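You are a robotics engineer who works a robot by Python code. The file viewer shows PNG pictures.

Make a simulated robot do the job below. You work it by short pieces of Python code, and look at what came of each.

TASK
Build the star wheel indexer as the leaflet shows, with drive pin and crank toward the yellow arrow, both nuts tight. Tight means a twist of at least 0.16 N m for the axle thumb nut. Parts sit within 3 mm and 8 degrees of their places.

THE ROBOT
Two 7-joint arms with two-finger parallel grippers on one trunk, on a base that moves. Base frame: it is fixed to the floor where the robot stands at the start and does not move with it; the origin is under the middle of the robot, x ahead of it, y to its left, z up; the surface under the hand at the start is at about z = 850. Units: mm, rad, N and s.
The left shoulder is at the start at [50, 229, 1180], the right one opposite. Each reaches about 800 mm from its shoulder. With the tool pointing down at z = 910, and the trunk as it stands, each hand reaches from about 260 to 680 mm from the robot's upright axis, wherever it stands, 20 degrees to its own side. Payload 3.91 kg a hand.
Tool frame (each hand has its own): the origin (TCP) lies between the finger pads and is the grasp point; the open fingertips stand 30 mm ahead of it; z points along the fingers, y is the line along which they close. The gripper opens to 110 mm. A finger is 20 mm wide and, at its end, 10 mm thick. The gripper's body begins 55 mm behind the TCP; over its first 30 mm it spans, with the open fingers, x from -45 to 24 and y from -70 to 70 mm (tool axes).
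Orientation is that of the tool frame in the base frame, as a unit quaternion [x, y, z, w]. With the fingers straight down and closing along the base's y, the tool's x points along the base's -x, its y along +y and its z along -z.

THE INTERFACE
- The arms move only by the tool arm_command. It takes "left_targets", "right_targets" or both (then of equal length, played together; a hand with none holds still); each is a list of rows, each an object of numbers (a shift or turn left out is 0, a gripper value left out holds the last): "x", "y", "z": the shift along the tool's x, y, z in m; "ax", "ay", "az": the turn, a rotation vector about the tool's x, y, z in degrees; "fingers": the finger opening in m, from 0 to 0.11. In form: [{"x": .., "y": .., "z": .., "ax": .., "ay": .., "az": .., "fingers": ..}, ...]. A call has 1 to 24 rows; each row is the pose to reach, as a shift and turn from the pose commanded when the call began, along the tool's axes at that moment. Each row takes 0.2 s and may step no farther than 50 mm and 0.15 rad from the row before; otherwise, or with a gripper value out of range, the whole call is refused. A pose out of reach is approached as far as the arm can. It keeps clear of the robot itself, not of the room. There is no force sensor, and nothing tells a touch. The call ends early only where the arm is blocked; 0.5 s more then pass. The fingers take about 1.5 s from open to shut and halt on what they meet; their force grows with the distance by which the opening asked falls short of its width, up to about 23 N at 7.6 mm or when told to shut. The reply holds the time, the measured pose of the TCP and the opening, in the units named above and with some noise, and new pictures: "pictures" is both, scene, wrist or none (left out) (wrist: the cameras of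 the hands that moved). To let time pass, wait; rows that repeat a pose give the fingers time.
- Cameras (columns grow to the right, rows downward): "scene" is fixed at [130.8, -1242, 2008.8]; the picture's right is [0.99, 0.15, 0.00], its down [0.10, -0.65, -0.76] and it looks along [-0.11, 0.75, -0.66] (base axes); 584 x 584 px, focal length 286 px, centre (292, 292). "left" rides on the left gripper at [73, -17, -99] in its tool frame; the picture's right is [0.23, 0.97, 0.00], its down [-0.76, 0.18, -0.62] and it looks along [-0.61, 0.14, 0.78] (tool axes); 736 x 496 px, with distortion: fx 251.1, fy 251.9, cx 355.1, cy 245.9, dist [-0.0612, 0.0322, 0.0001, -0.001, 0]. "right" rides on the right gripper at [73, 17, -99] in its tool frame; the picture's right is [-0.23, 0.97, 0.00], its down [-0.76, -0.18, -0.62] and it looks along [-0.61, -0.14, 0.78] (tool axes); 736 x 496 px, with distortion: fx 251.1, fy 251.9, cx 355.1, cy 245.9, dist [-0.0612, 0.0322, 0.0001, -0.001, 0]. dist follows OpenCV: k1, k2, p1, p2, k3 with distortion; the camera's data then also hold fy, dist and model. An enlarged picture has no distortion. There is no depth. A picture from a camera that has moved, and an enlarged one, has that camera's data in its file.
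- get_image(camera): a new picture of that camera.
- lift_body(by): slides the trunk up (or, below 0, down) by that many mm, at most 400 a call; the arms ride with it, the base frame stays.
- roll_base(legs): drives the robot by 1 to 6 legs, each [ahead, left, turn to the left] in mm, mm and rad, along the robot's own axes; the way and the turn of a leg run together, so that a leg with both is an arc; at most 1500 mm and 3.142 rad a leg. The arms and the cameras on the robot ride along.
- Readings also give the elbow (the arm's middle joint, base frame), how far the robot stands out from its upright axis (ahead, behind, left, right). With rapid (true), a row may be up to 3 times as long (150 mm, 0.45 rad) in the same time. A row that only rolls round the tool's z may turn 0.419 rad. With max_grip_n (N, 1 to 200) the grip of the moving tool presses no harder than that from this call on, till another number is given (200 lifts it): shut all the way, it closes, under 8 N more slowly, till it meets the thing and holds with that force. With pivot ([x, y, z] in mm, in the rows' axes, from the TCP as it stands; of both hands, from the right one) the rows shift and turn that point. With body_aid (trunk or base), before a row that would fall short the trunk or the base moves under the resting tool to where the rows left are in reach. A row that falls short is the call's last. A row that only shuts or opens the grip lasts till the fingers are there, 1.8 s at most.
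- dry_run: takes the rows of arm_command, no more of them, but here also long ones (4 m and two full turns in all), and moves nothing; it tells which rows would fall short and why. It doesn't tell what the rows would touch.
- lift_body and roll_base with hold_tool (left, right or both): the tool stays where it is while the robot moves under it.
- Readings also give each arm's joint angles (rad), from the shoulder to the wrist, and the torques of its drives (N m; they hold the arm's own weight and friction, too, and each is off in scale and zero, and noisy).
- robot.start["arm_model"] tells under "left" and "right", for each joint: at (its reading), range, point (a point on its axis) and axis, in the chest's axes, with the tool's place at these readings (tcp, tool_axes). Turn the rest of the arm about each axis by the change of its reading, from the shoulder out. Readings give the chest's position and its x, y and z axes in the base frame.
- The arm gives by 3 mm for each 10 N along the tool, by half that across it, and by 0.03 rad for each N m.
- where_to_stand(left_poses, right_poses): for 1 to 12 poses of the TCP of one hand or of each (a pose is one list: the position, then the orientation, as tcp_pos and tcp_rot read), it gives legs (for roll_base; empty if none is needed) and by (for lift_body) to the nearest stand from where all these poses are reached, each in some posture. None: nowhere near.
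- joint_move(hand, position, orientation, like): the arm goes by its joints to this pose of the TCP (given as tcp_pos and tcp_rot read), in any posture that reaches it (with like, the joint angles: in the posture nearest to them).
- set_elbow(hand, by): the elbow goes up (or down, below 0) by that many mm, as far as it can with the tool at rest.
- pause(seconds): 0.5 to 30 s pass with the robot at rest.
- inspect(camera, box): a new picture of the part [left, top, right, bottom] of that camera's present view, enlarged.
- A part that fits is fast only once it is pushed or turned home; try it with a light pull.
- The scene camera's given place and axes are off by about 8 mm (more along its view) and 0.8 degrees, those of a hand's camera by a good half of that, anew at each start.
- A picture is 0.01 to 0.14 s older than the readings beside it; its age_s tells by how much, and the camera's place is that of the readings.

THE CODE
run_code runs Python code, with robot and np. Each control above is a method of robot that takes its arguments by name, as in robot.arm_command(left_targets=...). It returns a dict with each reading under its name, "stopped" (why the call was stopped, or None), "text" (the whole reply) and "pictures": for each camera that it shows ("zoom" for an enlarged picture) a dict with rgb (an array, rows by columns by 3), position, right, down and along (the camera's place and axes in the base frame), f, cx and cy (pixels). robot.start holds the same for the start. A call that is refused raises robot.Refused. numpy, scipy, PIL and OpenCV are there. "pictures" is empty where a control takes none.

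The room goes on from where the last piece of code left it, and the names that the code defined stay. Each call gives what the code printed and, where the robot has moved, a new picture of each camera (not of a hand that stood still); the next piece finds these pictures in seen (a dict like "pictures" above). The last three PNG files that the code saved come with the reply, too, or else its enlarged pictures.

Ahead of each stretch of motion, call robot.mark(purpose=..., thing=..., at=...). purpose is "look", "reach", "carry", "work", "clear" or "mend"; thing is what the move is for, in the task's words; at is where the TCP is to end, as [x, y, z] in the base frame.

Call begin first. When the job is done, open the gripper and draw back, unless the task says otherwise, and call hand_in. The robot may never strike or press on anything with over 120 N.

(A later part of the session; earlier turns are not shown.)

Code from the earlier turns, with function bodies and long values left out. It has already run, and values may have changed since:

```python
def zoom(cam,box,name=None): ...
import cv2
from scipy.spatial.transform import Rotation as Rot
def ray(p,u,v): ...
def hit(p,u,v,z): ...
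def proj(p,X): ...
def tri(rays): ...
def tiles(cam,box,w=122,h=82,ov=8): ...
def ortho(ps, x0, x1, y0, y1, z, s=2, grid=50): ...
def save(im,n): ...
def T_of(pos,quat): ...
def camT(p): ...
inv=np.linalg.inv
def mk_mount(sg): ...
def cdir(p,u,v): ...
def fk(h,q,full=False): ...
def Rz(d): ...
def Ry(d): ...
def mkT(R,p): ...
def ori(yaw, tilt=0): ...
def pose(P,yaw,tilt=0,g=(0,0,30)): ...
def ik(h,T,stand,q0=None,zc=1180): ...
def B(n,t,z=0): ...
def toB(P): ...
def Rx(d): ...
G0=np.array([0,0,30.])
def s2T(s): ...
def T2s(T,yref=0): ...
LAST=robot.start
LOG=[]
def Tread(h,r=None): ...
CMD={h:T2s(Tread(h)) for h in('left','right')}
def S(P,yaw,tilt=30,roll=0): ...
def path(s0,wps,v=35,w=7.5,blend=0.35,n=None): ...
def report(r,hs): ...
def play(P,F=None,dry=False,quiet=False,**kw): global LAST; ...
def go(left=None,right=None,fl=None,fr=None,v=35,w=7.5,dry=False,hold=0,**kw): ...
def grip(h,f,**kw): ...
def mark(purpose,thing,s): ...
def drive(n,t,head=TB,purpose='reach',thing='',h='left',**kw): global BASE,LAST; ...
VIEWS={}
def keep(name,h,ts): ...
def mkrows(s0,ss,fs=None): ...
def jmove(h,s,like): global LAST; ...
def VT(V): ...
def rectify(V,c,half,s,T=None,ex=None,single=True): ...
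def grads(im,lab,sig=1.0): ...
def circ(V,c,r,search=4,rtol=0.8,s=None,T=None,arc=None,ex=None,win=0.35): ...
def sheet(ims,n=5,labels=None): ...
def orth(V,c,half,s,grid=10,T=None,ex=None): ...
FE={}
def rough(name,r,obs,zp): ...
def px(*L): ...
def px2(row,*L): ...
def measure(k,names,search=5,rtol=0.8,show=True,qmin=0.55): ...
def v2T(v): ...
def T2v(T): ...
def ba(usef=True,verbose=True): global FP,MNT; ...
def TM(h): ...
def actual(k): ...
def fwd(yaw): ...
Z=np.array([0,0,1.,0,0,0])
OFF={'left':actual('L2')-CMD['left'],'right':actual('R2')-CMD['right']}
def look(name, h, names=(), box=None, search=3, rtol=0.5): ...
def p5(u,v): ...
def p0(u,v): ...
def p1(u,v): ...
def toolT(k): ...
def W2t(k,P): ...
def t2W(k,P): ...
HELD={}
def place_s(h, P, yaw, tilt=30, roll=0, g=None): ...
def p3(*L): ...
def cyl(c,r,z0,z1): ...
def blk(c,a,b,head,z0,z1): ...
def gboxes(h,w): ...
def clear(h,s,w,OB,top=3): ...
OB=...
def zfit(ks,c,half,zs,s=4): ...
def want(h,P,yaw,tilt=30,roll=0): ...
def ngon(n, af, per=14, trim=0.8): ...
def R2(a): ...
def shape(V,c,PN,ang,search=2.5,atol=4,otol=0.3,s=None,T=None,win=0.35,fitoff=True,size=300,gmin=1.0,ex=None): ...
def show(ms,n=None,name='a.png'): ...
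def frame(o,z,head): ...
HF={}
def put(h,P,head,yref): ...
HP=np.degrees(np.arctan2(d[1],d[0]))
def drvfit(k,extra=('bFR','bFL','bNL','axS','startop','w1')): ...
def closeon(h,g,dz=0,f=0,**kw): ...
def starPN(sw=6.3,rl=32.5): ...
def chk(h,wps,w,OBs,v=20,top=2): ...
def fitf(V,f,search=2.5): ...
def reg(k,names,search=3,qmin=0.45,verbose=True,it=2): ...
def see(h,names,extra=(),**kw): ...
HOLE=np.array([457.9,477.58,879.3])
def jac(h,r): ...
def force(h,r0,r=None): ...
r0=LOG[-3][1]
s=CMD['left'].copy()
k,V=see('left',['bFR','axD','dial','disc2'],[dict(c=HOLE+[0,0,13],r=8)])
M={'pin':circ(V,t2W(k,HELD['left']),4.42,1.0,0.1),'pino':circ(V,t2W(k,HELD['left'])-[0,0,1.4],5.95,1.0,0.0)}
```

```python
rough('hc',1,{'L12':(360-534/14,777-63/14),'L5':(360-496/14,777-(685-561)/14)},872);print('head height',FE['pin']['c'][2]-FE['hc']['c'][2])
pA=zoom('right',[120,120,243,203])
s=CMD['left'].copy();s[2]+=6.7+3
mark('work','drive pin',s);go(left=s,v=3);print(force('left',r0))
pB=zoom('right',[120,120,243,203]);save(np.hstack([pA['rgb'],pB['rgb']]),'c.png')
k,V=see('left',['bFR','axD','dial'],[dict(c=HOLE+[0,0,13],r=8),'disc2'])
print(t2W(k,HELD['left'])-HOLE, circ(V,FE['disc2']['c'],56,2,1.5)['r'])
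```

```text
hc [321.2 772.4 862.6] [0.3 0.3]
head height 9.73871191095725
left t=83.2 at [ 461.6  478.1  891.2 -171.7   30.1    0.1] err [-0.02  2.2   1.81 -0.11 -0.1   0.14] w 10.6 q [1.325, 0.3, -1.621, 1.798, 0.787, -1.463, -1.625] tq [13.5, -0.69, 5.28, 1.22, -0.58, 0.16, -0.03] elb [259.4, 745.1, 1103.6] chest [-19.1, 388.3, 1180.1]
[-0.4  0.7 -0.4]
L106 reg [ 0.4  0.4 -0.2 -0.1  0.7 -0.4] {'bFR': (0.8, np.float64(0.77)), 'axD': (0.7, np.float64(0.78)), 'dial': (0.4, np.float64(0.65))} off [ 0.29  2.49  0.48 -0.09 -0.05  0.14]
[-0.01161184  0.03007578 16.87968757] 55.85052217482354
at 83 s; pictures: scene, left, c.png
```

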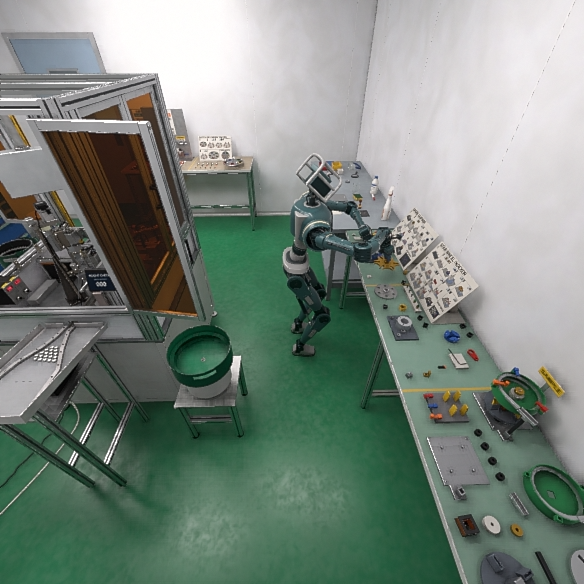

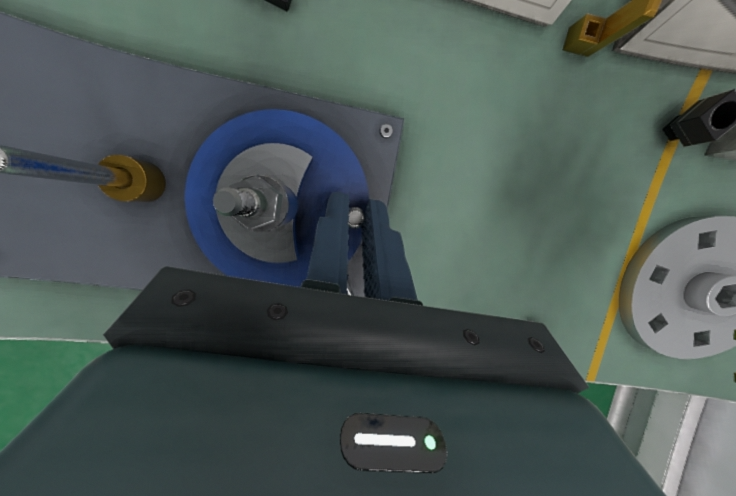

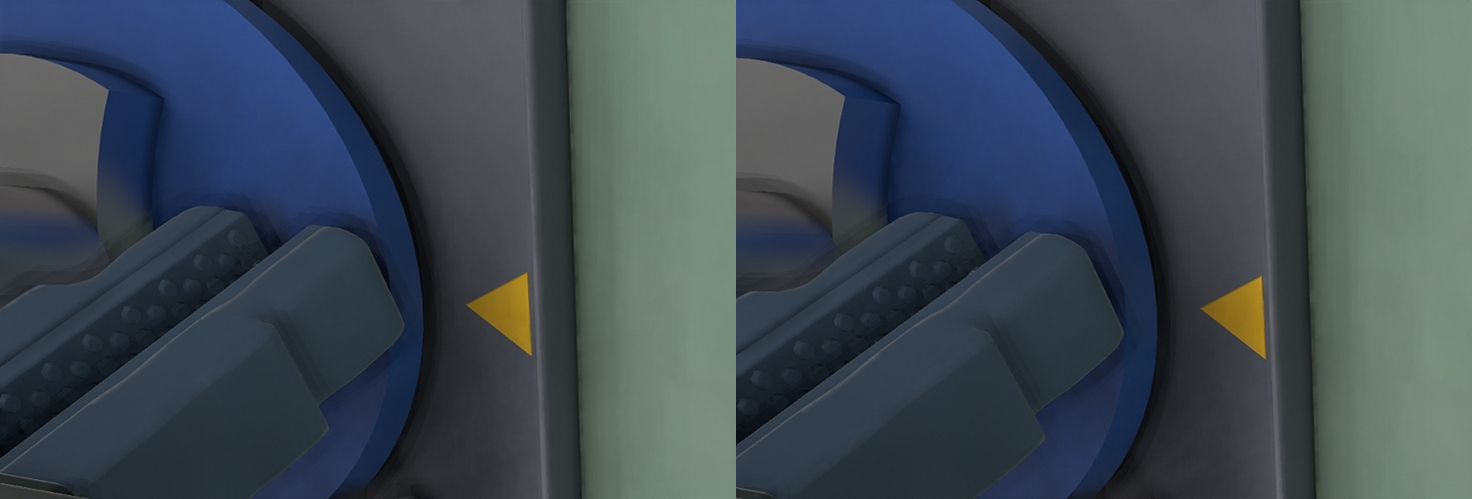

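```python
c=FE['pin']['c'].copy();ims=[]
def overlay(V,c,half,s,curves,gam=1.0):
    im=orth(V,c,half,s,0);im=(255*(im/255)**gam).astype(np.uint8);T=VT(V);o=T[:3,3];c0=(im.shape[0]-1)/2
    for P,col in curves:
        Q=o+(P-o)*((c[2]-o[2])/(P[:,2]-o[2]))[:,None]
        for q in Q:cv2.circle(im,(int(round(c0-(q[1]-c[1])*s)),int(round(c0-(q[0]-c[0])*s))),1,col,-1)
    return im
def ring(c,r,z=None,n=40):
    th=np.linspace(0,6.283,n,endpoint=False);return np.c_[c[0]+r*np.cos(th),c[1]+r*np.sin(th),np.full(n,c[2] if z is None else z)]
hc=FE['hc']['c'];edge=lambda z:np.array([[hc[0],hc[1],z]])+np.vstack([np.outer(np.arange(0,30,1.5),B(1,0)),np.outer(np.arange(0,30,1.5),B(0,-1))])
for k in('L0','L1','L5'):
    ims.append(overlay(VIEWS[k],c+[-3,-5,0],24,13,[(ring(c,4.42),(0,255,0)),(ring(c,5.95,862.5),(255,0,0)),(ring(c,5.95,860),(0,0,255)),(edge(862.5),(255,0,0))]))
save(np.hstack(ims),'a.png')
```

```text
at 83 s; pictures: a.png
```

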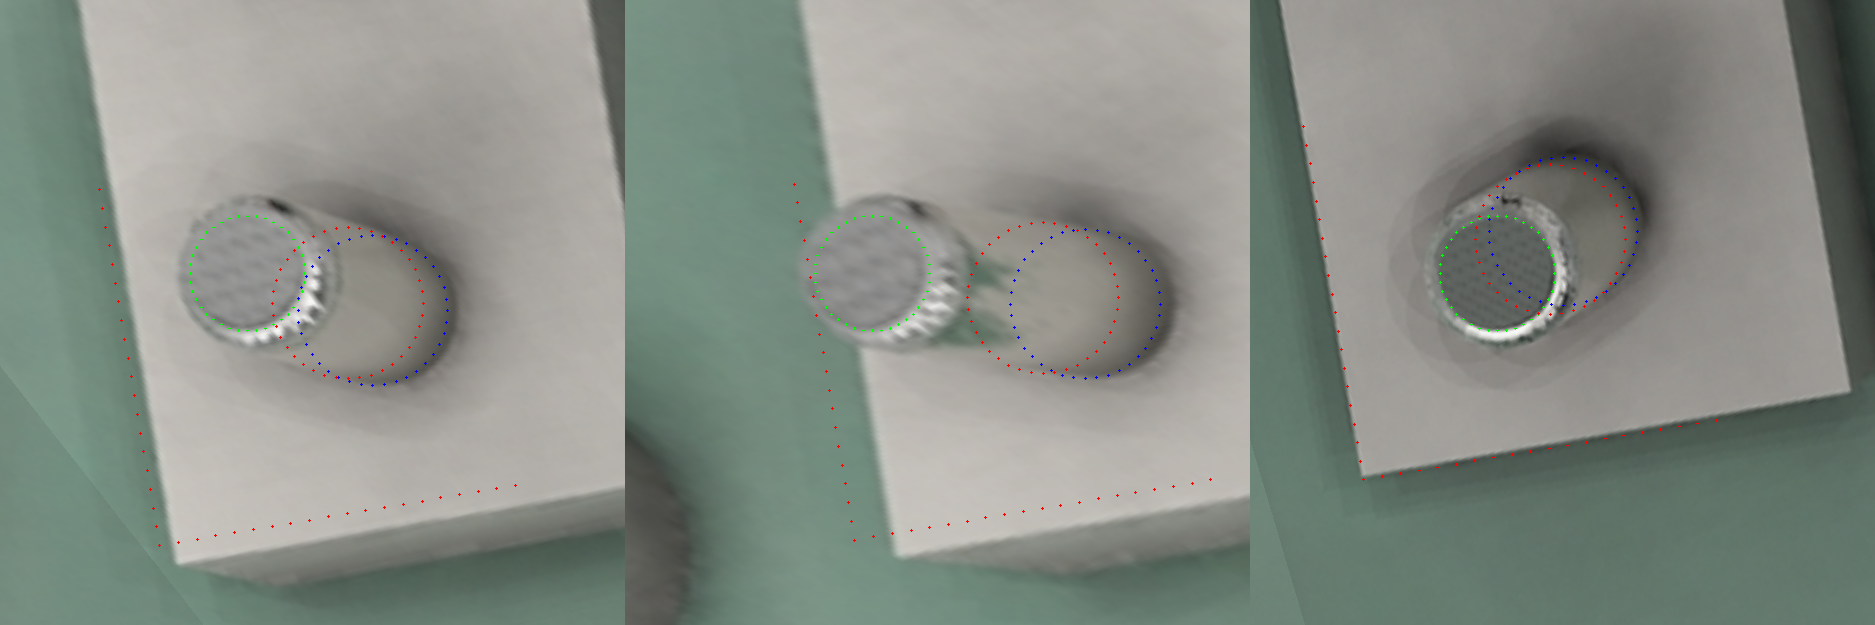

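```python
s0=CMD['left'].copy();s=s0.copy();s[2]-=3.5+10.5
mark('work','drive pin',s0-3.5*Z);go(left=s,v=2.2);print(force('left',r0))
k,V=see('left',['bFR','axD','dial','disc2'],[dict(c=HOLE+[0,0,13],r=8)]);print(t2W(k,HELD['left'])-HOLE)
M={'pin':circ(V,t2W(k,HELD['left']),4.42,1.0,0.2)};show(M)
pA=zoom('right',[120,120,243,203])
go(left=s0-1*Z,v=3);print(force('left',r0))
pB=zoom('right',[120,120,243,203]);save(np.hstack([pA['rgb'],pB['rgb']]),'c.png')
k,V=see('left',['bFR','axD','dial'],[dict(c=HOLE+[0,0,13],r=8),'disc2'])
print(t2W(k,HELD['left'])-HOLE, circ(V,FE['disc2']['c'],56,2,1.5)['r'])
```

```text
left t=85.0 at [ 463.3  477.7  883.3 -171.4   31.2    0. ] err [1.65 1.78 7.9  0.17 1.   0.06] w 10.6 q [1.311, 0.3, -1.634, 1.794, 0.754, -1.452, -1.614] tq [4.48, -0.87, -0.11, 1.32, 1.52, 0.56, 0.09] elb [258.8, 747.6, 1101.3] chest [-20.7, 387.1, 1180.8]
[ 0.7  3.3 16.5]
L107 reg [ 0.3  0.1  0.3 -1.5  0.8 -0.3] {'bFR': (0.3, np.float64(0.8)), 'axD': (1.2, np.float64(0.65)), 'dial': (0.1, np.float64(0.62)), 'disc2': (1.5, np.float64(0.67))} off [1.27 2.81 9.07 0.02 0.96 0.11]
[ 0.86500385  0.32523729 11.39717792]
pin [458.92 477.36 890.7 ] r/off 4.64 q 0.42 
left t=86.6 at [ 463.2  477.9  888.  -171.7   30.2   -0.1] err [ 1.62  2.02 -0.46 -0.05  0.03 -0.07] w 10.6 q [1.319, 0.297, -1.625, 1.791, 0.782, -1.463, -1.623] tq [14.09, -2.08, 5.99, 1.74, -0.6, 0.67, -0.02] elb [260.2, 745.2, 1103.6] chest [-19.9, 387.2, 1180.4]
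[-0.5  3.  -1.5]
L108 reg [ 0.1  0.5  0.3 -0.5  0.6  1. ] {'bFR': (0.8, np.float64(0.85)), 'axD': (0.7, np.float64(0.7)), 'dial': (0.6, np.float64(0.63))} off [ 0.49  2.32 -1.17  0.   -0.1  -0.09]
[ 0.19955947 -0.16600715 14.22712959] 55.997973471030924
at 87 s; pictures: scene, left, a.png, c.png
```

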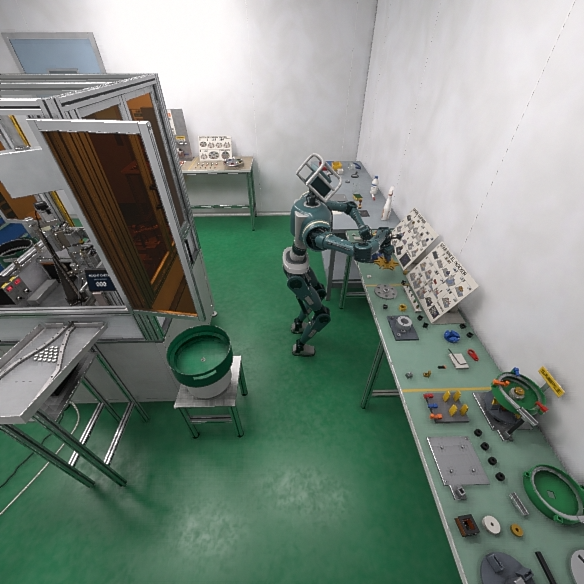

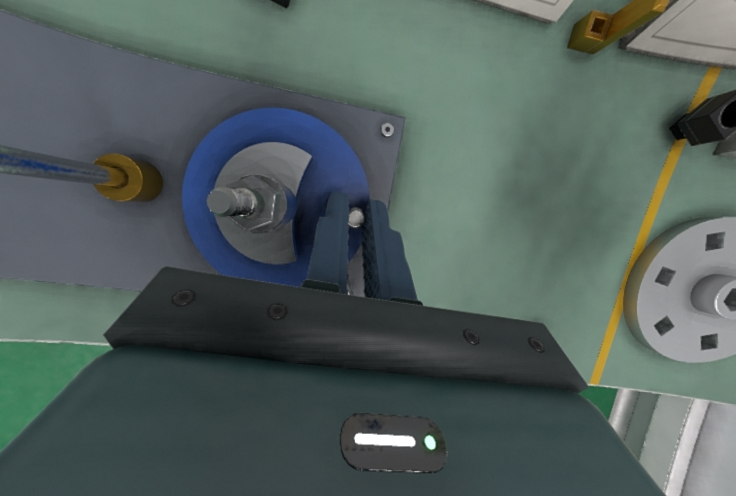

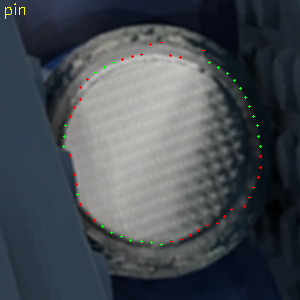

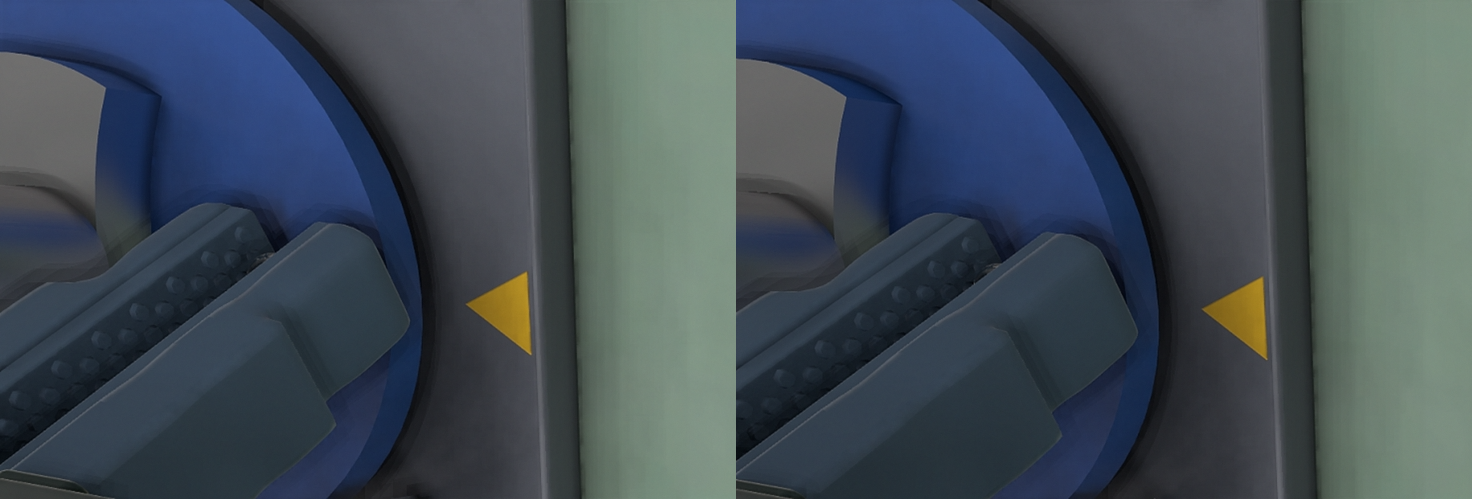

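```python
s=CMD['left'].copy();s[2]-=4.5
mark('work','drive pin',s);go(left=s,v=2.2);print(force('left',r0))
PARKL=S(B(520,740,1010),-172,30)
mark('clear','drive pin',PARKL);grip('left',19)
s0=CMD['left'].copy();up=s0+100*Z;up[:3]-=22*fwd(-172)
lw=[s0+20*Z,up,S(B(500,520,1005),-172,30),PARKL];chk('left',lw,19,{k:OB[k] for k in('axD','axS','drv','socket','handle')})
go(left=lw,v=[10,30,35,35])
k,V=see('right',['bFR','disc2','axD','axS'],[dict(c=HOLE+[0,0,8],r=9),dict(c=(s2T(CMD['right'])@HF['right'])[:3,3],r=14),dict(c=(s2T(CMD['right'])@HF['right'])[:3,3]-[0,0,25],r=80)])
print(measure(k,['bFR'],1)[1])
Tp=toolT(k)@HF['right'];hd=np.degrees(np.arctan2(Tp[1,0],Tp[0,0]));PNS=starPN(6.43,34.8)
M={'pin':overlay(V,HOLE+[0,0,8],16,600/32,[(ring(HOLE,4.42,HOLE[2]+13),(0,255,0)),(ring(HOLE,5.95),(255,0,0))])[:600,:600]}
ms=shape(V,(Tp@[0,0,-25.1,1])[:3],PNS,hd,3,2,0.3,size=600,win=0.6);mt=circ(V,Tp[:3,3],5.3,2,0.2)
print(Tp[:3,3],Tp[:3,2],hd,'\n',ms['c'],ms['ang'],ms['off'],ms['q'],mt['c'],mt['r'],mt['q'])
save(np.hstack([M['pin'],ms['dbg'],cv2.resize(mt['dbg'],(600,600))]),'a.png');KR=k
```

```text
left t=87.5 at [ 462.5  477.5  886.1 -171.7   30.3    0.1] err [ 0.88  1.6   2.17 -0.12  0.12  0.16] w 10.6 q [1.314, 0.3, -1.628, 1.794, 0.771, -1.456, -1.62] tq [11.15, -0.91, 4.15, 2.05, -0.19, 0.43, 0.05] elb [260.4, 746.8, 1102.9] chest [-20.1, 387.0, 1180.5]
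[0.  2.2 3.1]
left t=88.5 at [ 462.5  477.2  885.9 -171.8   30.5    0.2] err [ 0.85  1.24  2.   -0.25  0.26  0.25] w 18.3 q [1.314, 0.3, -1.628, 1.796, 0.77, -1.452, -1.62] tq [11.73, -0.29, 3.95, 0.83, -0.29, -0.23, -0.05] elb [260.4, 748.1, 1102.4] chest [-20.1, 386.8, 1180.5]
min clearance [((5.1, 'drv', 'tip-1'), 0), ((5.3, 'drv', 'up-1'), 1)] of 25
left t=92.3 at [ 390.7  818.1 1008.6 -172.3   30.4    0.1] err [ 1.36  1.75 -1.37 -0.3   0.43  0.08] w 18.5 q [1.396, 1.374, -1.318, 2.07, 1.257, -1.236, -2.459] tq [7.79, 1.31, 5.21, 0.31, -0.47, 0.38, 0.04] elb [8.9, 931.0, 1169.3] chest [-19.9, 386.9, 1180.5]
R109 reg [ 0.9 -0.2 -0.7 -0.5 -0.1  0.1] {'bFR': (0.2, np.float64(1.0)), 'disc2': (0.9, np.float64(0.9)), 'axD': (0.9, np.float64(0.77))} off [ 1.47  4.09 -0.44  0.02 -0.32  0.27]
['R109 bFR r4.38 q1.00']
[ 496.00878488  274.52617515 1005.16673715] [0.00795696 0.005952   0.99995063] -0.07925636374397481 
 [494.93355008 273.7716332  980.06797636] -0.028127519901318083 -0.056365407987760845 0.6625 [ 495.07665105  273.89665159 1005.16673715] 5.300160259050116 0.9206349206349206
at 92 s; pictures: scene, left, a.png
```

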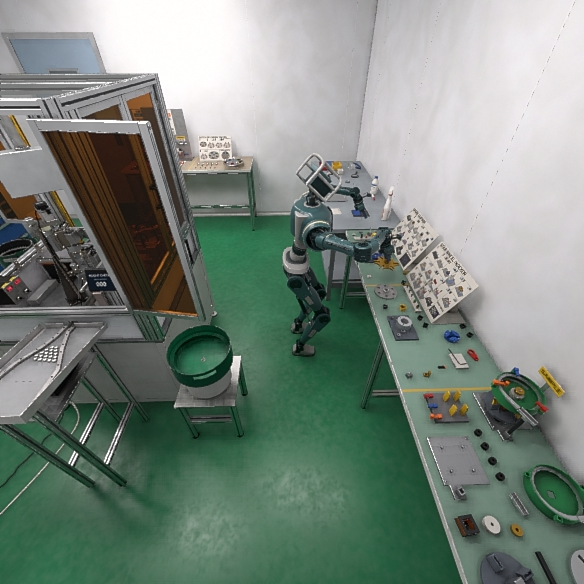

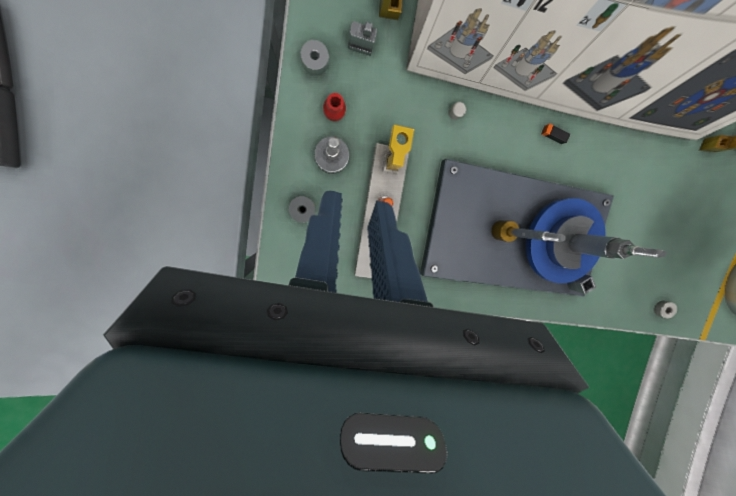

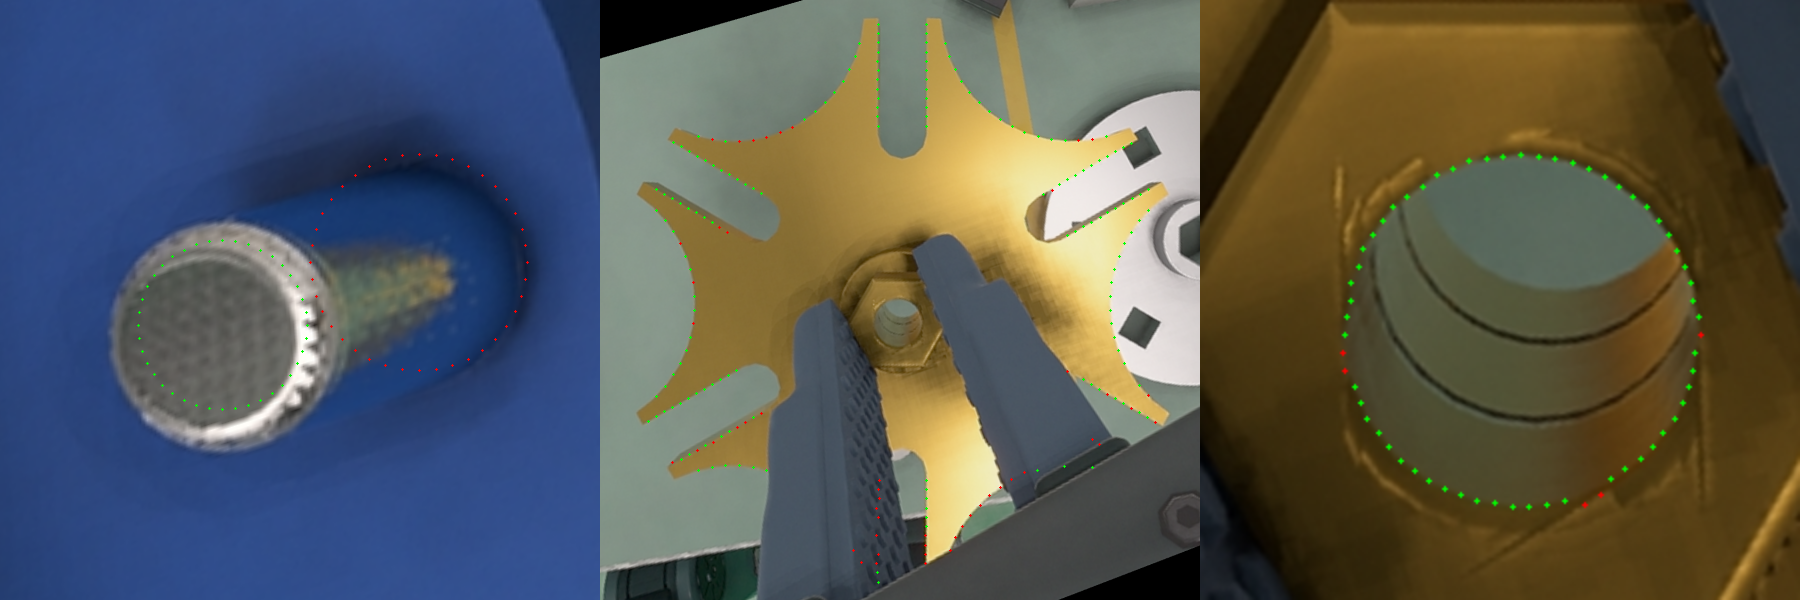

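```python
HF['right']=inv(toolT(KR))@frame(mt['c'],0.5*(mt['c']-ms['c'])/25.1+0.5*Tp[:3,2],ms['ang'])
ax=FE['axS']['c'];HS=HP+90;print(ax,HS)
s1=put('right',[ax[0],ax[1],ax[2]+34.4+5],HS,220);print(s1)
a=CMD['right']*0.75+s1*0.25;a[2]=CMD['right'][2]+14;b=s1.copy();b[2]=a[2]
mark('carry','star wheel',s1);go(right=[a,b,s1],v=[30,30,8])
def starfit(names=('bFR','bFL','bNL','axD','w1','dial')):
    Tp=s2T(CMD['right']+OFF['right'])@HF['right']
    k,V=see('right',names,[dict(c=Tp[:3,3],r=14),dict(c=Tp[:3,3]-[0,0,25],r=80)],qmin=0.6)
    Tp=toolT(k)@HF['right'];hd=np.degrees(np.arctan2(Tp[1,0],Tp[0,0]))
    ms=shape(V,(Tp@[0,0,-25.1,1])[:3],PNS,hd,2,1.5,0.15,size=600,win=0.6);mt=circ(V,Tp[:3,3],5.3,2,0.2)
    print('plate',(ms['c']-ax).round(2),round(ms['ang']-HS,2),ms['q'],'top',(mt['c']-ax).round(2),mt['r'],mt['q'],'z',mt['c'][2])
    save(np.hstack([ms['dbg'],cv2.resize(mt['dbg'],(600,600))]),'a.png');return k,ms,mt
k,ms,mt=starfit()
```

```text
[434.71758769 611.35788898 950.37888494] 9.81428276087101
[435.97283331 609.62253839 984.64312545 219.84146597  22.49550507  -0.0754009 ]
right t=96.8 at [436.2 612.3 984.3 219.6  22.3  -0.1] err [ 0.19  2.66 -0.29 -0.26 -0.17  0.02] w 19.7 q [1.77, -0.049, -1.784, 1.417, 1.47, -1.161, -2.124] tq [18.01, 2.7, 10.0, -3.1, -0.77, 0.53, -0.02] elb [366.2, 261.2, 1239.7] chest [-19.0, 387.5, 1183.0]
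R110 reg [ 0.3 -0.2 -1.   0.5  0.  -1.2] {'bFR': (0.4, np.float64(0.85)), 'bFL': (0.6, np.float64(0.77)), 'bNL': (0.4, np.float64(0.78)), 'axD': (0.6, np.float64(1.0))} off [ 0.41  3.04 -0.79 -0.23 -0.16  0.02]
plate [-1.12 -0.88 13.94] -0.21 0.675 top [-1.01 -1.03 39.04] 5.2854119056031275 0.8412698412698413 z 989.4212176421464
at 97 s; pictures: scene, right, a.png
```

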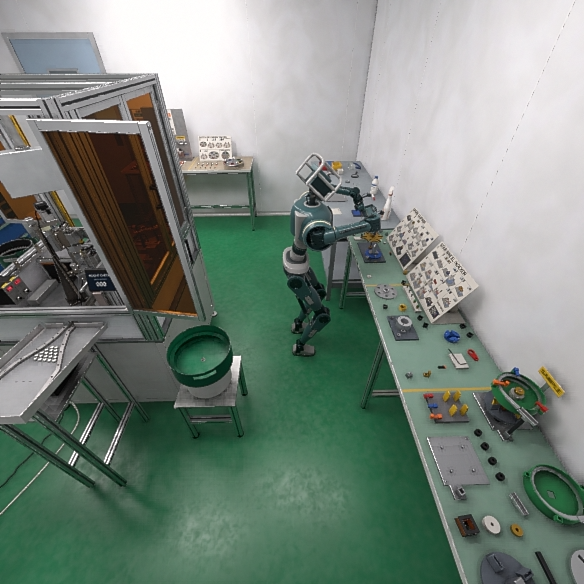

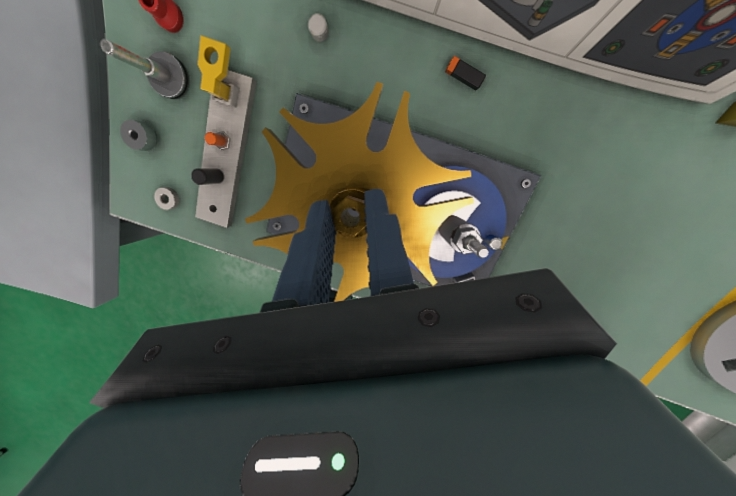

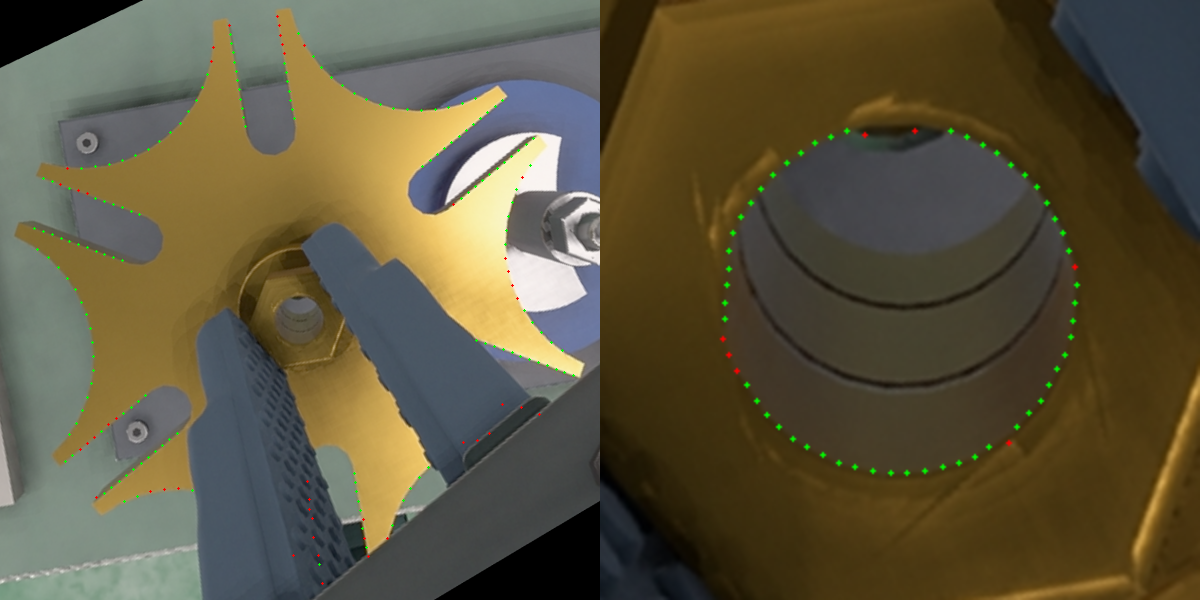

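```python
s1=CMD['right'].copy();s1[:4]+=[0.9,0.9,-3,0.2];s2=s1.copy();s2[2]-=34;s3=s1.copy();s3[2]=CMD['right'][2]-(955-896)
mark('carry','star wheel',s3-15*Z);go(right=[s1,s2,s3],v=[2.5,5,8])
k,ms,mt=starfit(('bFR','bFL','bNL','axD','axS','handle'))
p=zoom('left',[470,180,630,288],'b.png')
```

```text
right t=99.8 at [437.3 611.3 926.3 220.1  22.3  -0.2] err [ 0.47  0.79  0.7   0.05 -0.2  -0.14] w 19.7 q [1.663, -0.063, -1.85, 1.396, 1.37, -1.084, -2.098] tq [16.54, 1.37, 8.29, -2.68, -0.67, 0.06, -0.03] elb [367.5, 267.8, 1206.0] chest [-19.1, 387.7, 1183.0]
R111 reg [-0.5  0.4  0.1 -0.2 -0.8  0.3] {'bFR': (0.3, np.float64(0.83)), 'bFL': (0.2, np.float64(0.83)), 'handle': (0.4, np.float64(0.77))} off [ 0.77  2.72 -0.4   0.03 -0.14 -0.18]
plate [  0.1   -0.26 -44.66] 0.27 0.7166666666666667 top [  0.14  -0.45 -19.57] 5.412340779355879 0.5079365079365079 z 930.813157023929
at 100 s; pictures: scene, right, a.png, b.png
```

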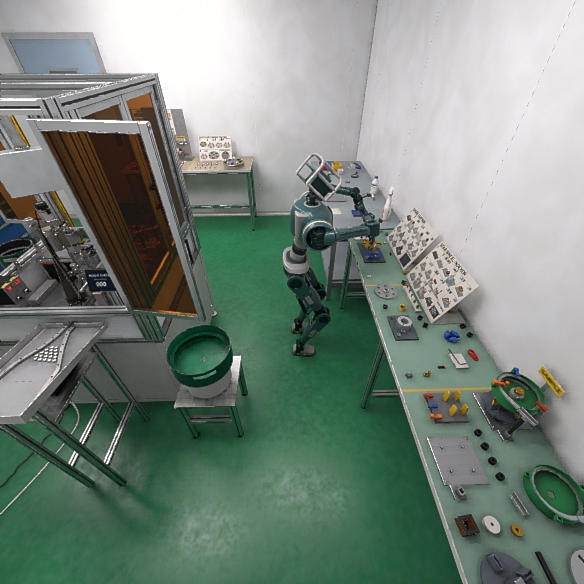

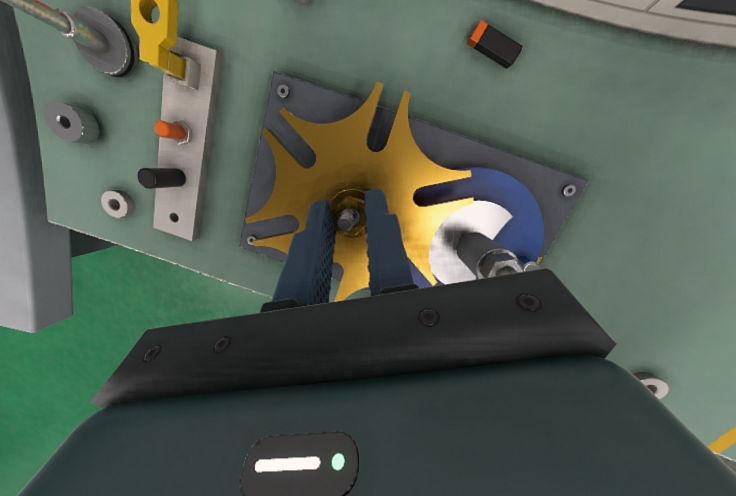

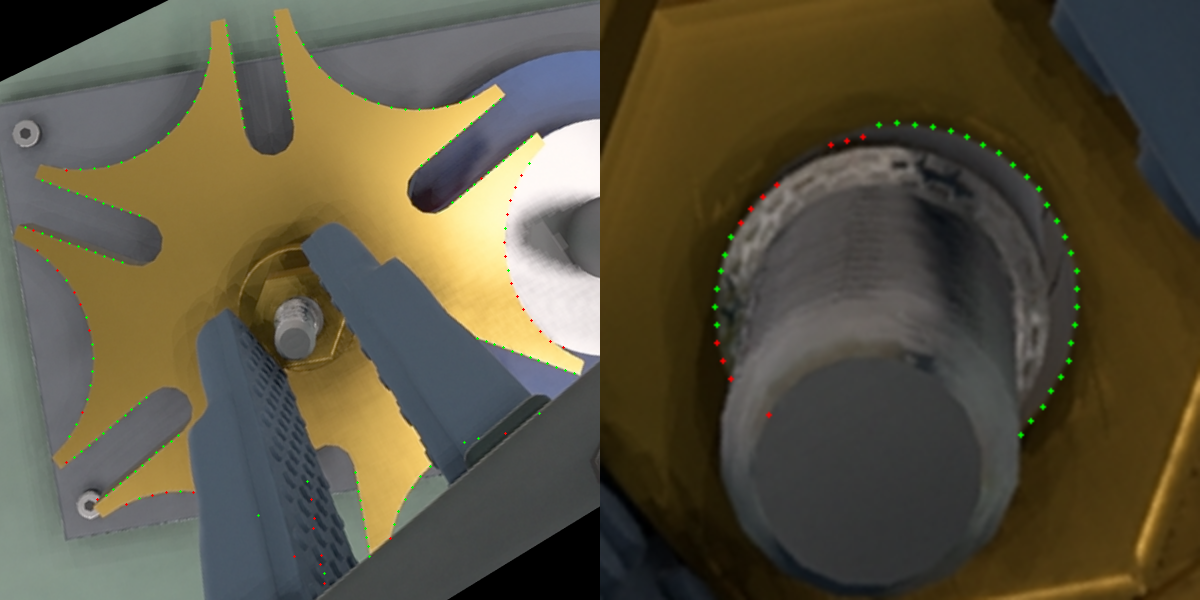

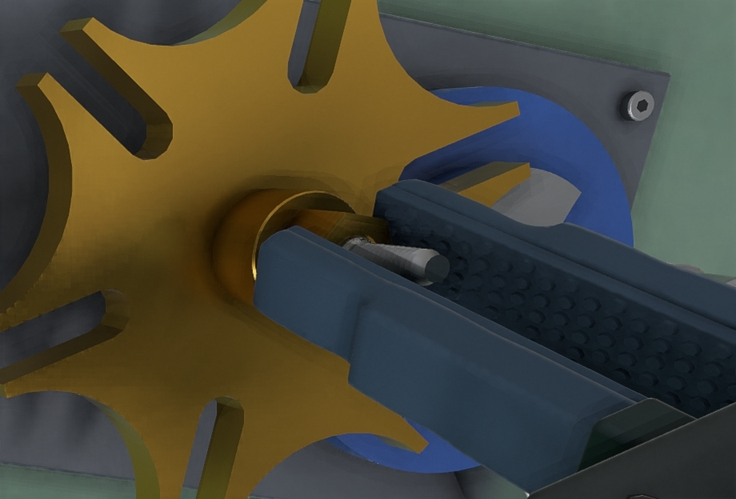

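```python
r0=LAST;s=CMD['right'].copy();s[:4]+=[0,0.2,-9.5,-0.25]
go(right=s,v=2.5);F=force('right',r0);print(F)
k,ms,mt=starfit(('bFR','bFL','axS','handle'))
if F[2]<4 and OFF['right'][2]<1.5:
    s=CMD['right'].copy();s[2]-=mt['c'][2]-914.9+0.3;go(right=s,v=2.5);print(force('right',r0))
    k,ms,mt=starfit(('bFR','bFL','axS','handle'))
p=zoom('left',[470,180,630,288],'b.png')
```

```text
right t=101.3 at [437.9 612.5 917.  219.7  22.2   0.2] err [ 1.02  1.76  0.89 -0.04 -0.26  0.27] w 19.7 q [1.653, -0.075, -1.869, 1.384, 1.361, -1.073, -2.086] tq [17.06, 1.19, 10.03, -1.99, -0.85, 0.7, -0.05] elb [363.3, 271.7, 1201.6] chest [-18.9, 387.4, 1183.0]
[ 0.7 -2.4 -2.5]
R112 reg [-0.5  0.8  0.3  0.2 -1.   1. ] {'bFR': (0.4, np.float64(0.83)), 'bFL': (0.1, np.float64(0.87)), 'handle': (0.4, np.float64(0.69))} off [ 0.34  2.82 -0.52 -0.   -0.38  0.21]
plate [ -0.31  -0.11 -54.27] -0.04 0.7833333333333333 top [ -2.35   0.23 -29.17] 5.420812637784004 0.6031746031746031 z 921.2079437965505
right t=102.5 at [437.3 613.4 911.1 219.8  22.2  -0.1] err [ 0.42  2.66  1.59  0.01 -0.29  0.02] w 19.7 q [1.642, -0.077, -1.876, 1.384, 1.351, -1.066, -2.08] tq [16.77, 1.03, 9.17, -1.72, -0.66, 0.5, -0.03] elb [367.7, 270.3, 1199.7] chest [-18.9, 387.5, 1183.0]
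[ 1.1 -1.5 -1.1]
R113 reg [ 0.4 -0.1  0.2 -0.3 -0.1  0.3] {'bFR': (0.1, np.float64(0.87)), 'bFL': (0.1, np.float64(0.77)), 'handle': (0.2, np.float64(0.63))} off [ 0.38  2.69  0.83 -0.02 -0.22  0.09]
plate [ -0.25  -0.16 -59.54] -0.04 0.7541666666666667 top [ -0.37  -0.35 -34.44] 5.3798752837208275 0.3968253968253968 z 915.942082263522
at 103 s; pictures: scene, right, a.png, b.png
```

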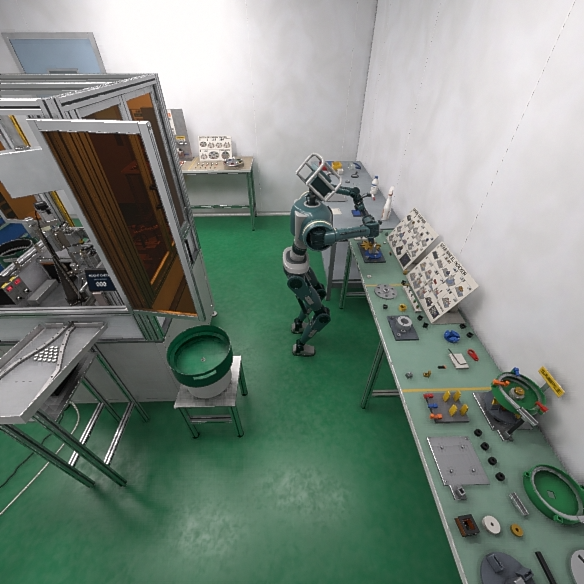

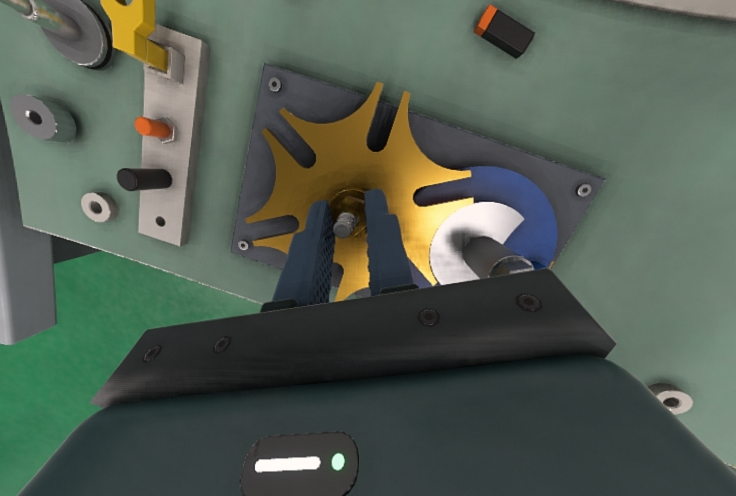

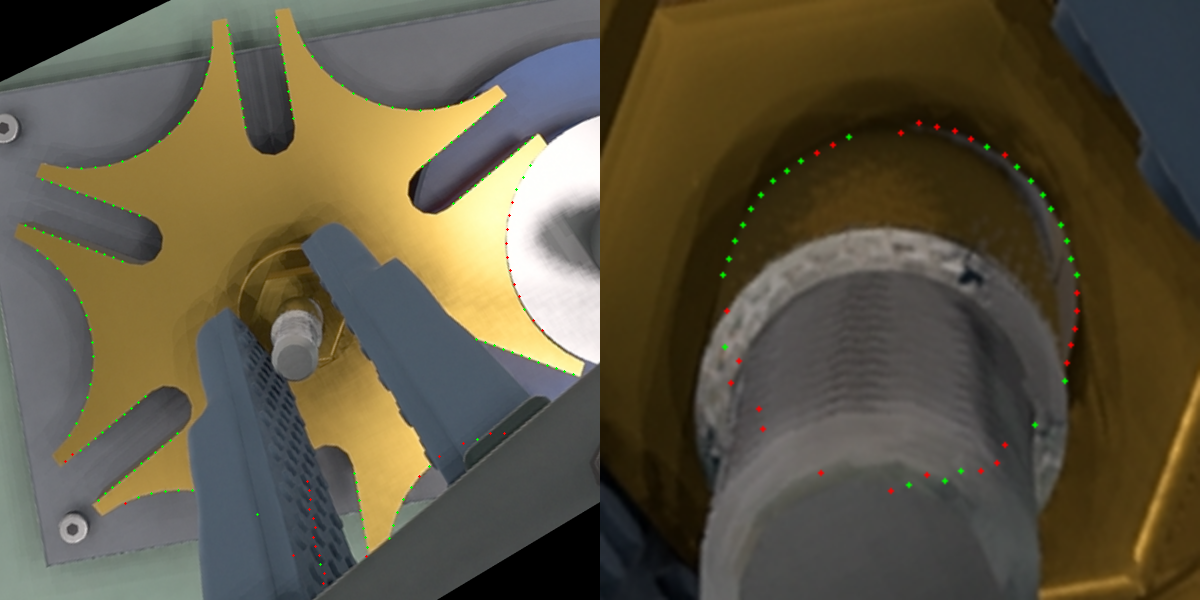

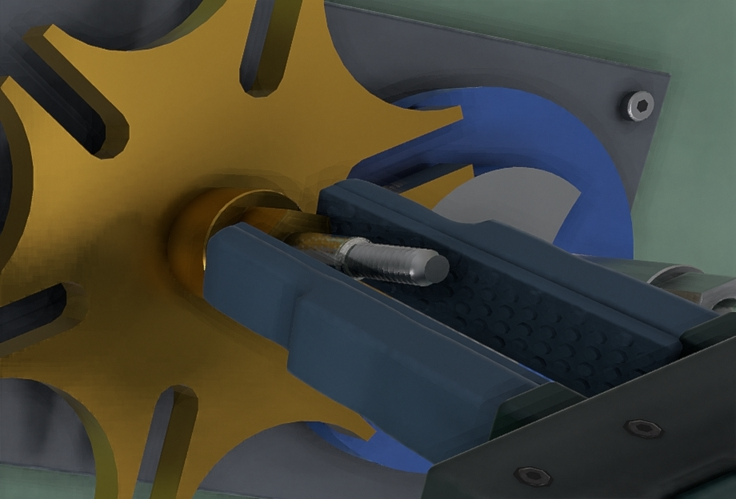

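```python
s0=CMD['right'].copy();mark('clear','star wheel',s0+80*Z);grip('right',32)
OFF['right'][:3]=[1,2.5,-0.4]
c=FE['dial']['c'];sd=want('right',np.r_[(c+4*fwd(180))[:2],925],180,25)
up=s0+78*Z;up[:3]-=12*fwd(220)
rw=[s0+20*Z,up,S([455,450,995],208,23),S([490,220,975],188,25),sd];chk('right',rw,32,{k:OB[k] for k in('axD','axS','drv')})
mark('reach','dial',sd)
P=path(CMD['right'],rw,[12,30,35,35,30]);play({'right':P},{'right':[None]*(len(P)//2)+[52]*(len(P)-len(P)//2)})
FE['n1']=dict(c=np.array([484,-1,872.2]),r=9);FE['n2']=dict(c=np.array([624,238,872.2]),r=9)
k,V=see('right',['dial','w1'],[dict(c=c+[0,0,15],r=20),'n1','n2'])
save(np.hstack([orth(V,c,75,5,0),orth(VIEWS['R5'],c,75,5,0)]),'a.png');KD=k
p=zoom('left',[460,160,640,282],'b.png')
```

```text
right t=103.9 at [437.  612.7 909.5 219.8  22.2  -0.1] err [ 0.12  1.96 -0.01  0.01 -0.29  0.02] w 32.0 q [1.637, -0.077, -1.876, 1.379, 1.347, -1.063, -2.082] tq [13.88, 0.14, 6.71, -1.8, -0.33, 0.35, -0.02] elb [366.9, 271.2, 1196.9] chest [-19.5, 388.0, 1182.5]
min clearance [((10.4, 'axS', 'tip-1'), 0), ((10.4, 'axS', 'tip-1'), 1)] of 30
right t=108.4 at [505.1 141.6 924.3 180.   25.1   0.4] err [-0.6  -0.18 -1.07  0.01 -0.15  0.45] w 52.0 q [1.855, 1.234, -2.093, 2.066, 1.119, -1.1, -1.991] tq [9.44, -2.23, 6.9, -0.71, -0.43, 0.17, -0.03] elb [240.3, -90.6, 1207.2] chest [-19.2, 387.2, 1180.1]
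R114 reg [-1.  -0.1  0.2  0.1 -0.4 -0.1] {'dial': (0.2, np.float64(0.8))} off [ 0.04  1.87 -0.97 -0.   -0.14  0.41]
at 108 s; pictures: scene, right, a.png, b.png
```

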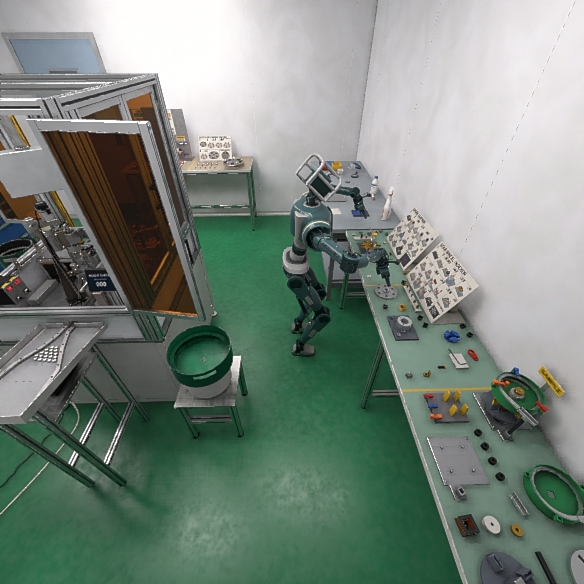

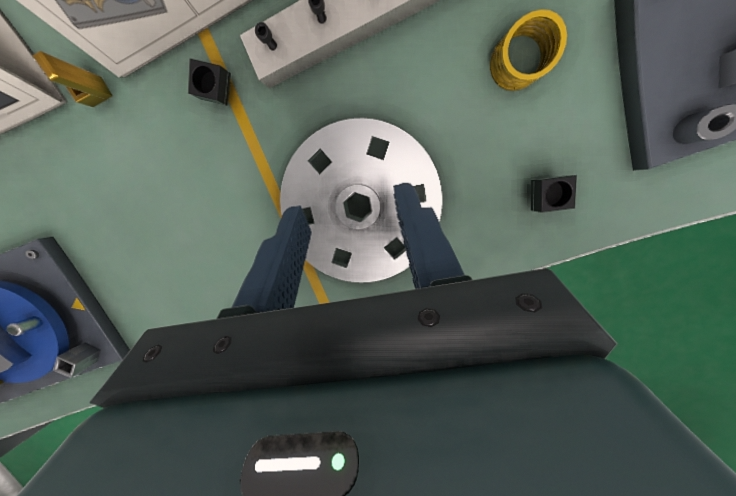

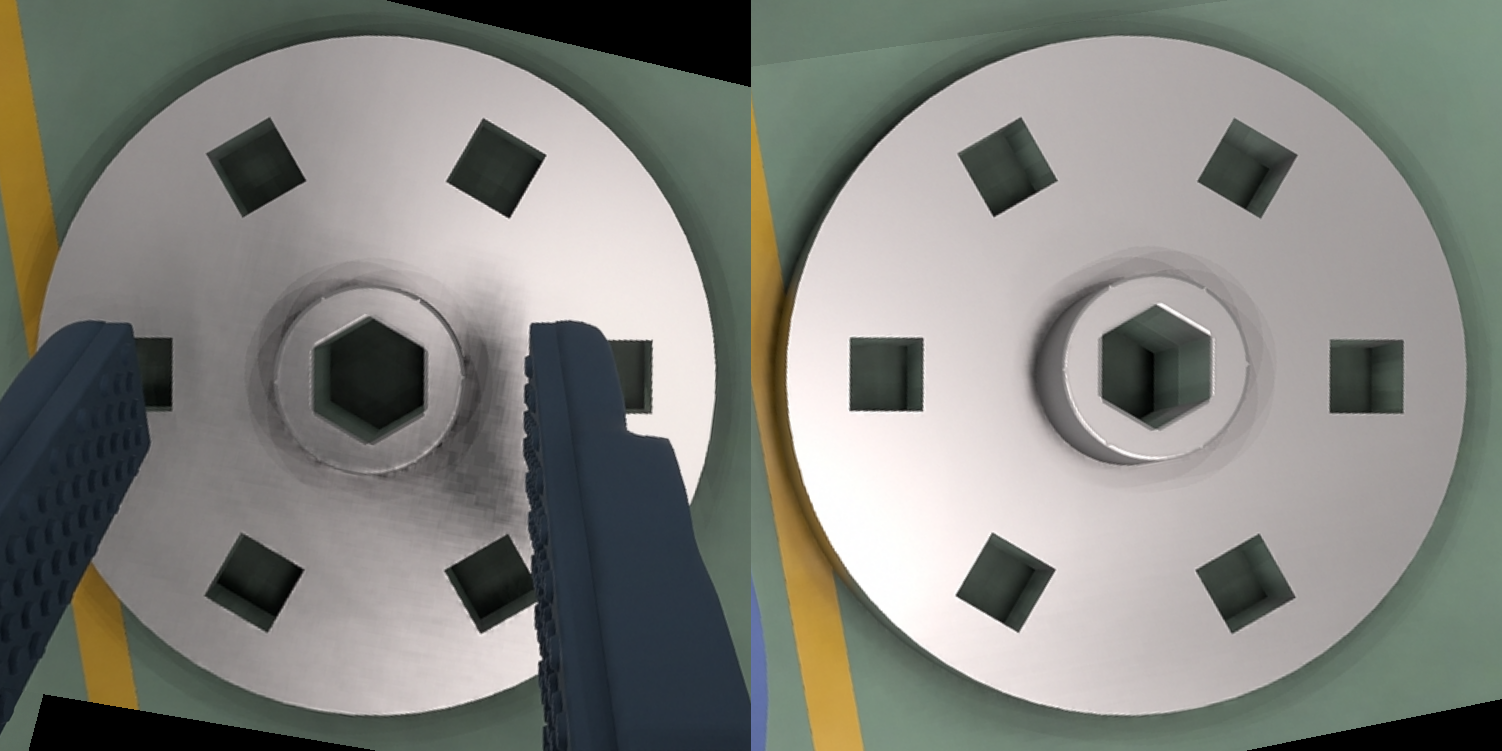

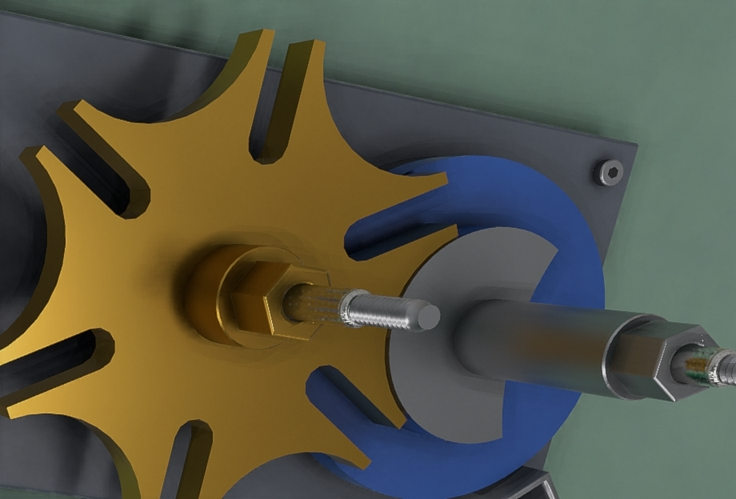

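```python
def holesPN(a=14.7,R=48.,skip=()):
    P=[];N=[];p,n=ngon(4,a,8,0.7)
    for k in range(6):
        if k in skip:continue
        P.append((p+[R,0])@R2(60*k).T);N.append(n@R2(60*k).T)
    return np.vstack(P),np.vstack(N)
PND=holesPN();c=FE['dial']['c'];M={}
for kk in(KD,'R5','R1','R0'):M['d'+kk]=shape(VIEWS[kk],c,PND,29.8,1.2,1,0.15)
rays=[]
for kk in(KD,'R5','R1','R0','L0'):
    m=shape(VIEWS[kk],c+[0,0,13],ngon(6,20.7),29.8,2.5,1,0.5);M['h'+kk]=m;o=VT(VIEWS[kk])[:3,3];rays.append((o,(m['c']-o)/np.linalg.norm(m['c']-o)))
print(tri(rays))
ax=FE['axS']['c']
k,V=see('left',['bFR','bFL','bNL','axS','handle','sensor','nut2','red'],[dict(c=np.r_[ax[:2],915],r=14),dict(c=np.r_[ax[:2],890],r=80)])
M['star']=shape(V,np.r_[ax[:2],889.8],PNS,HS,2,1.5,0.15,win=0.6);M['shex']=shape(V,np.r_[ax[:2],914.9],ngon(6,20),HS,2,2,0.3)
show(M)
```

```text
(array([502.70468911, 144.34175831, 870.95543684]), [0.08401105541884243, 0.10301068497560517, 0.023536585796862144, 0.0594885421845642, 0.08836162803004913])
L115 reg [ 0.1 -0.7  0.1  0.1  0.  -2.2] {'bFR': (0.5, np.float64(1.0)), 'bFL': (1.0, np.float64(0.88)), 'bNL': (1.3, np.float64(0.78)), 'axS': (0.8, np.float64(0.97)), 'sensor': (0.9, np.float64(0.66)), 'nut2': (1.9, np.float64(0.89)), 'red': (1.0, np.float64(0.85))} off [ 0.71  1.91 -2.56 -0.14  0.16  0.05]
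dR114 [502.69 144.37 858.97] r/off -0.06 q 0.82 ang 29.72
dR5 [502.72 144.29 858.97] r/off -0.04 q 1.00 ang 29.74
dR1 [502.78 144.32 858.97] r/off -0.02 q 0.94 ang 29.72
dR0 [502.75 144.33 858.97] r/off -0.04 q 0.93 ang 29.77
hR114 [502.75 144.32 871.97] r/off -0.01 q 1.00 ang 29.78
hR5 [502.56 144.73 871.97] r/off 0.02 q 1.00 ang 29.93
hR1 [502.52 143.7  871.97] r/off -0.04 q 1.00 ang 29.70
hR0 [502.39 144.16 871.97] r/off -0.04 q 1.00 ang 29.82
hL0 [501.93 145.29 871.97] r/off -0.07 q 1.00 ang 29.69
star [434.31 612.01 889.8 ] r/off 0.04 q 0.97 ang 9.84
shex [433.92 612.49 914.9 ] r/off -0.36 q 0.82 ang 10.66
at 108 s; pictures: a.png
```

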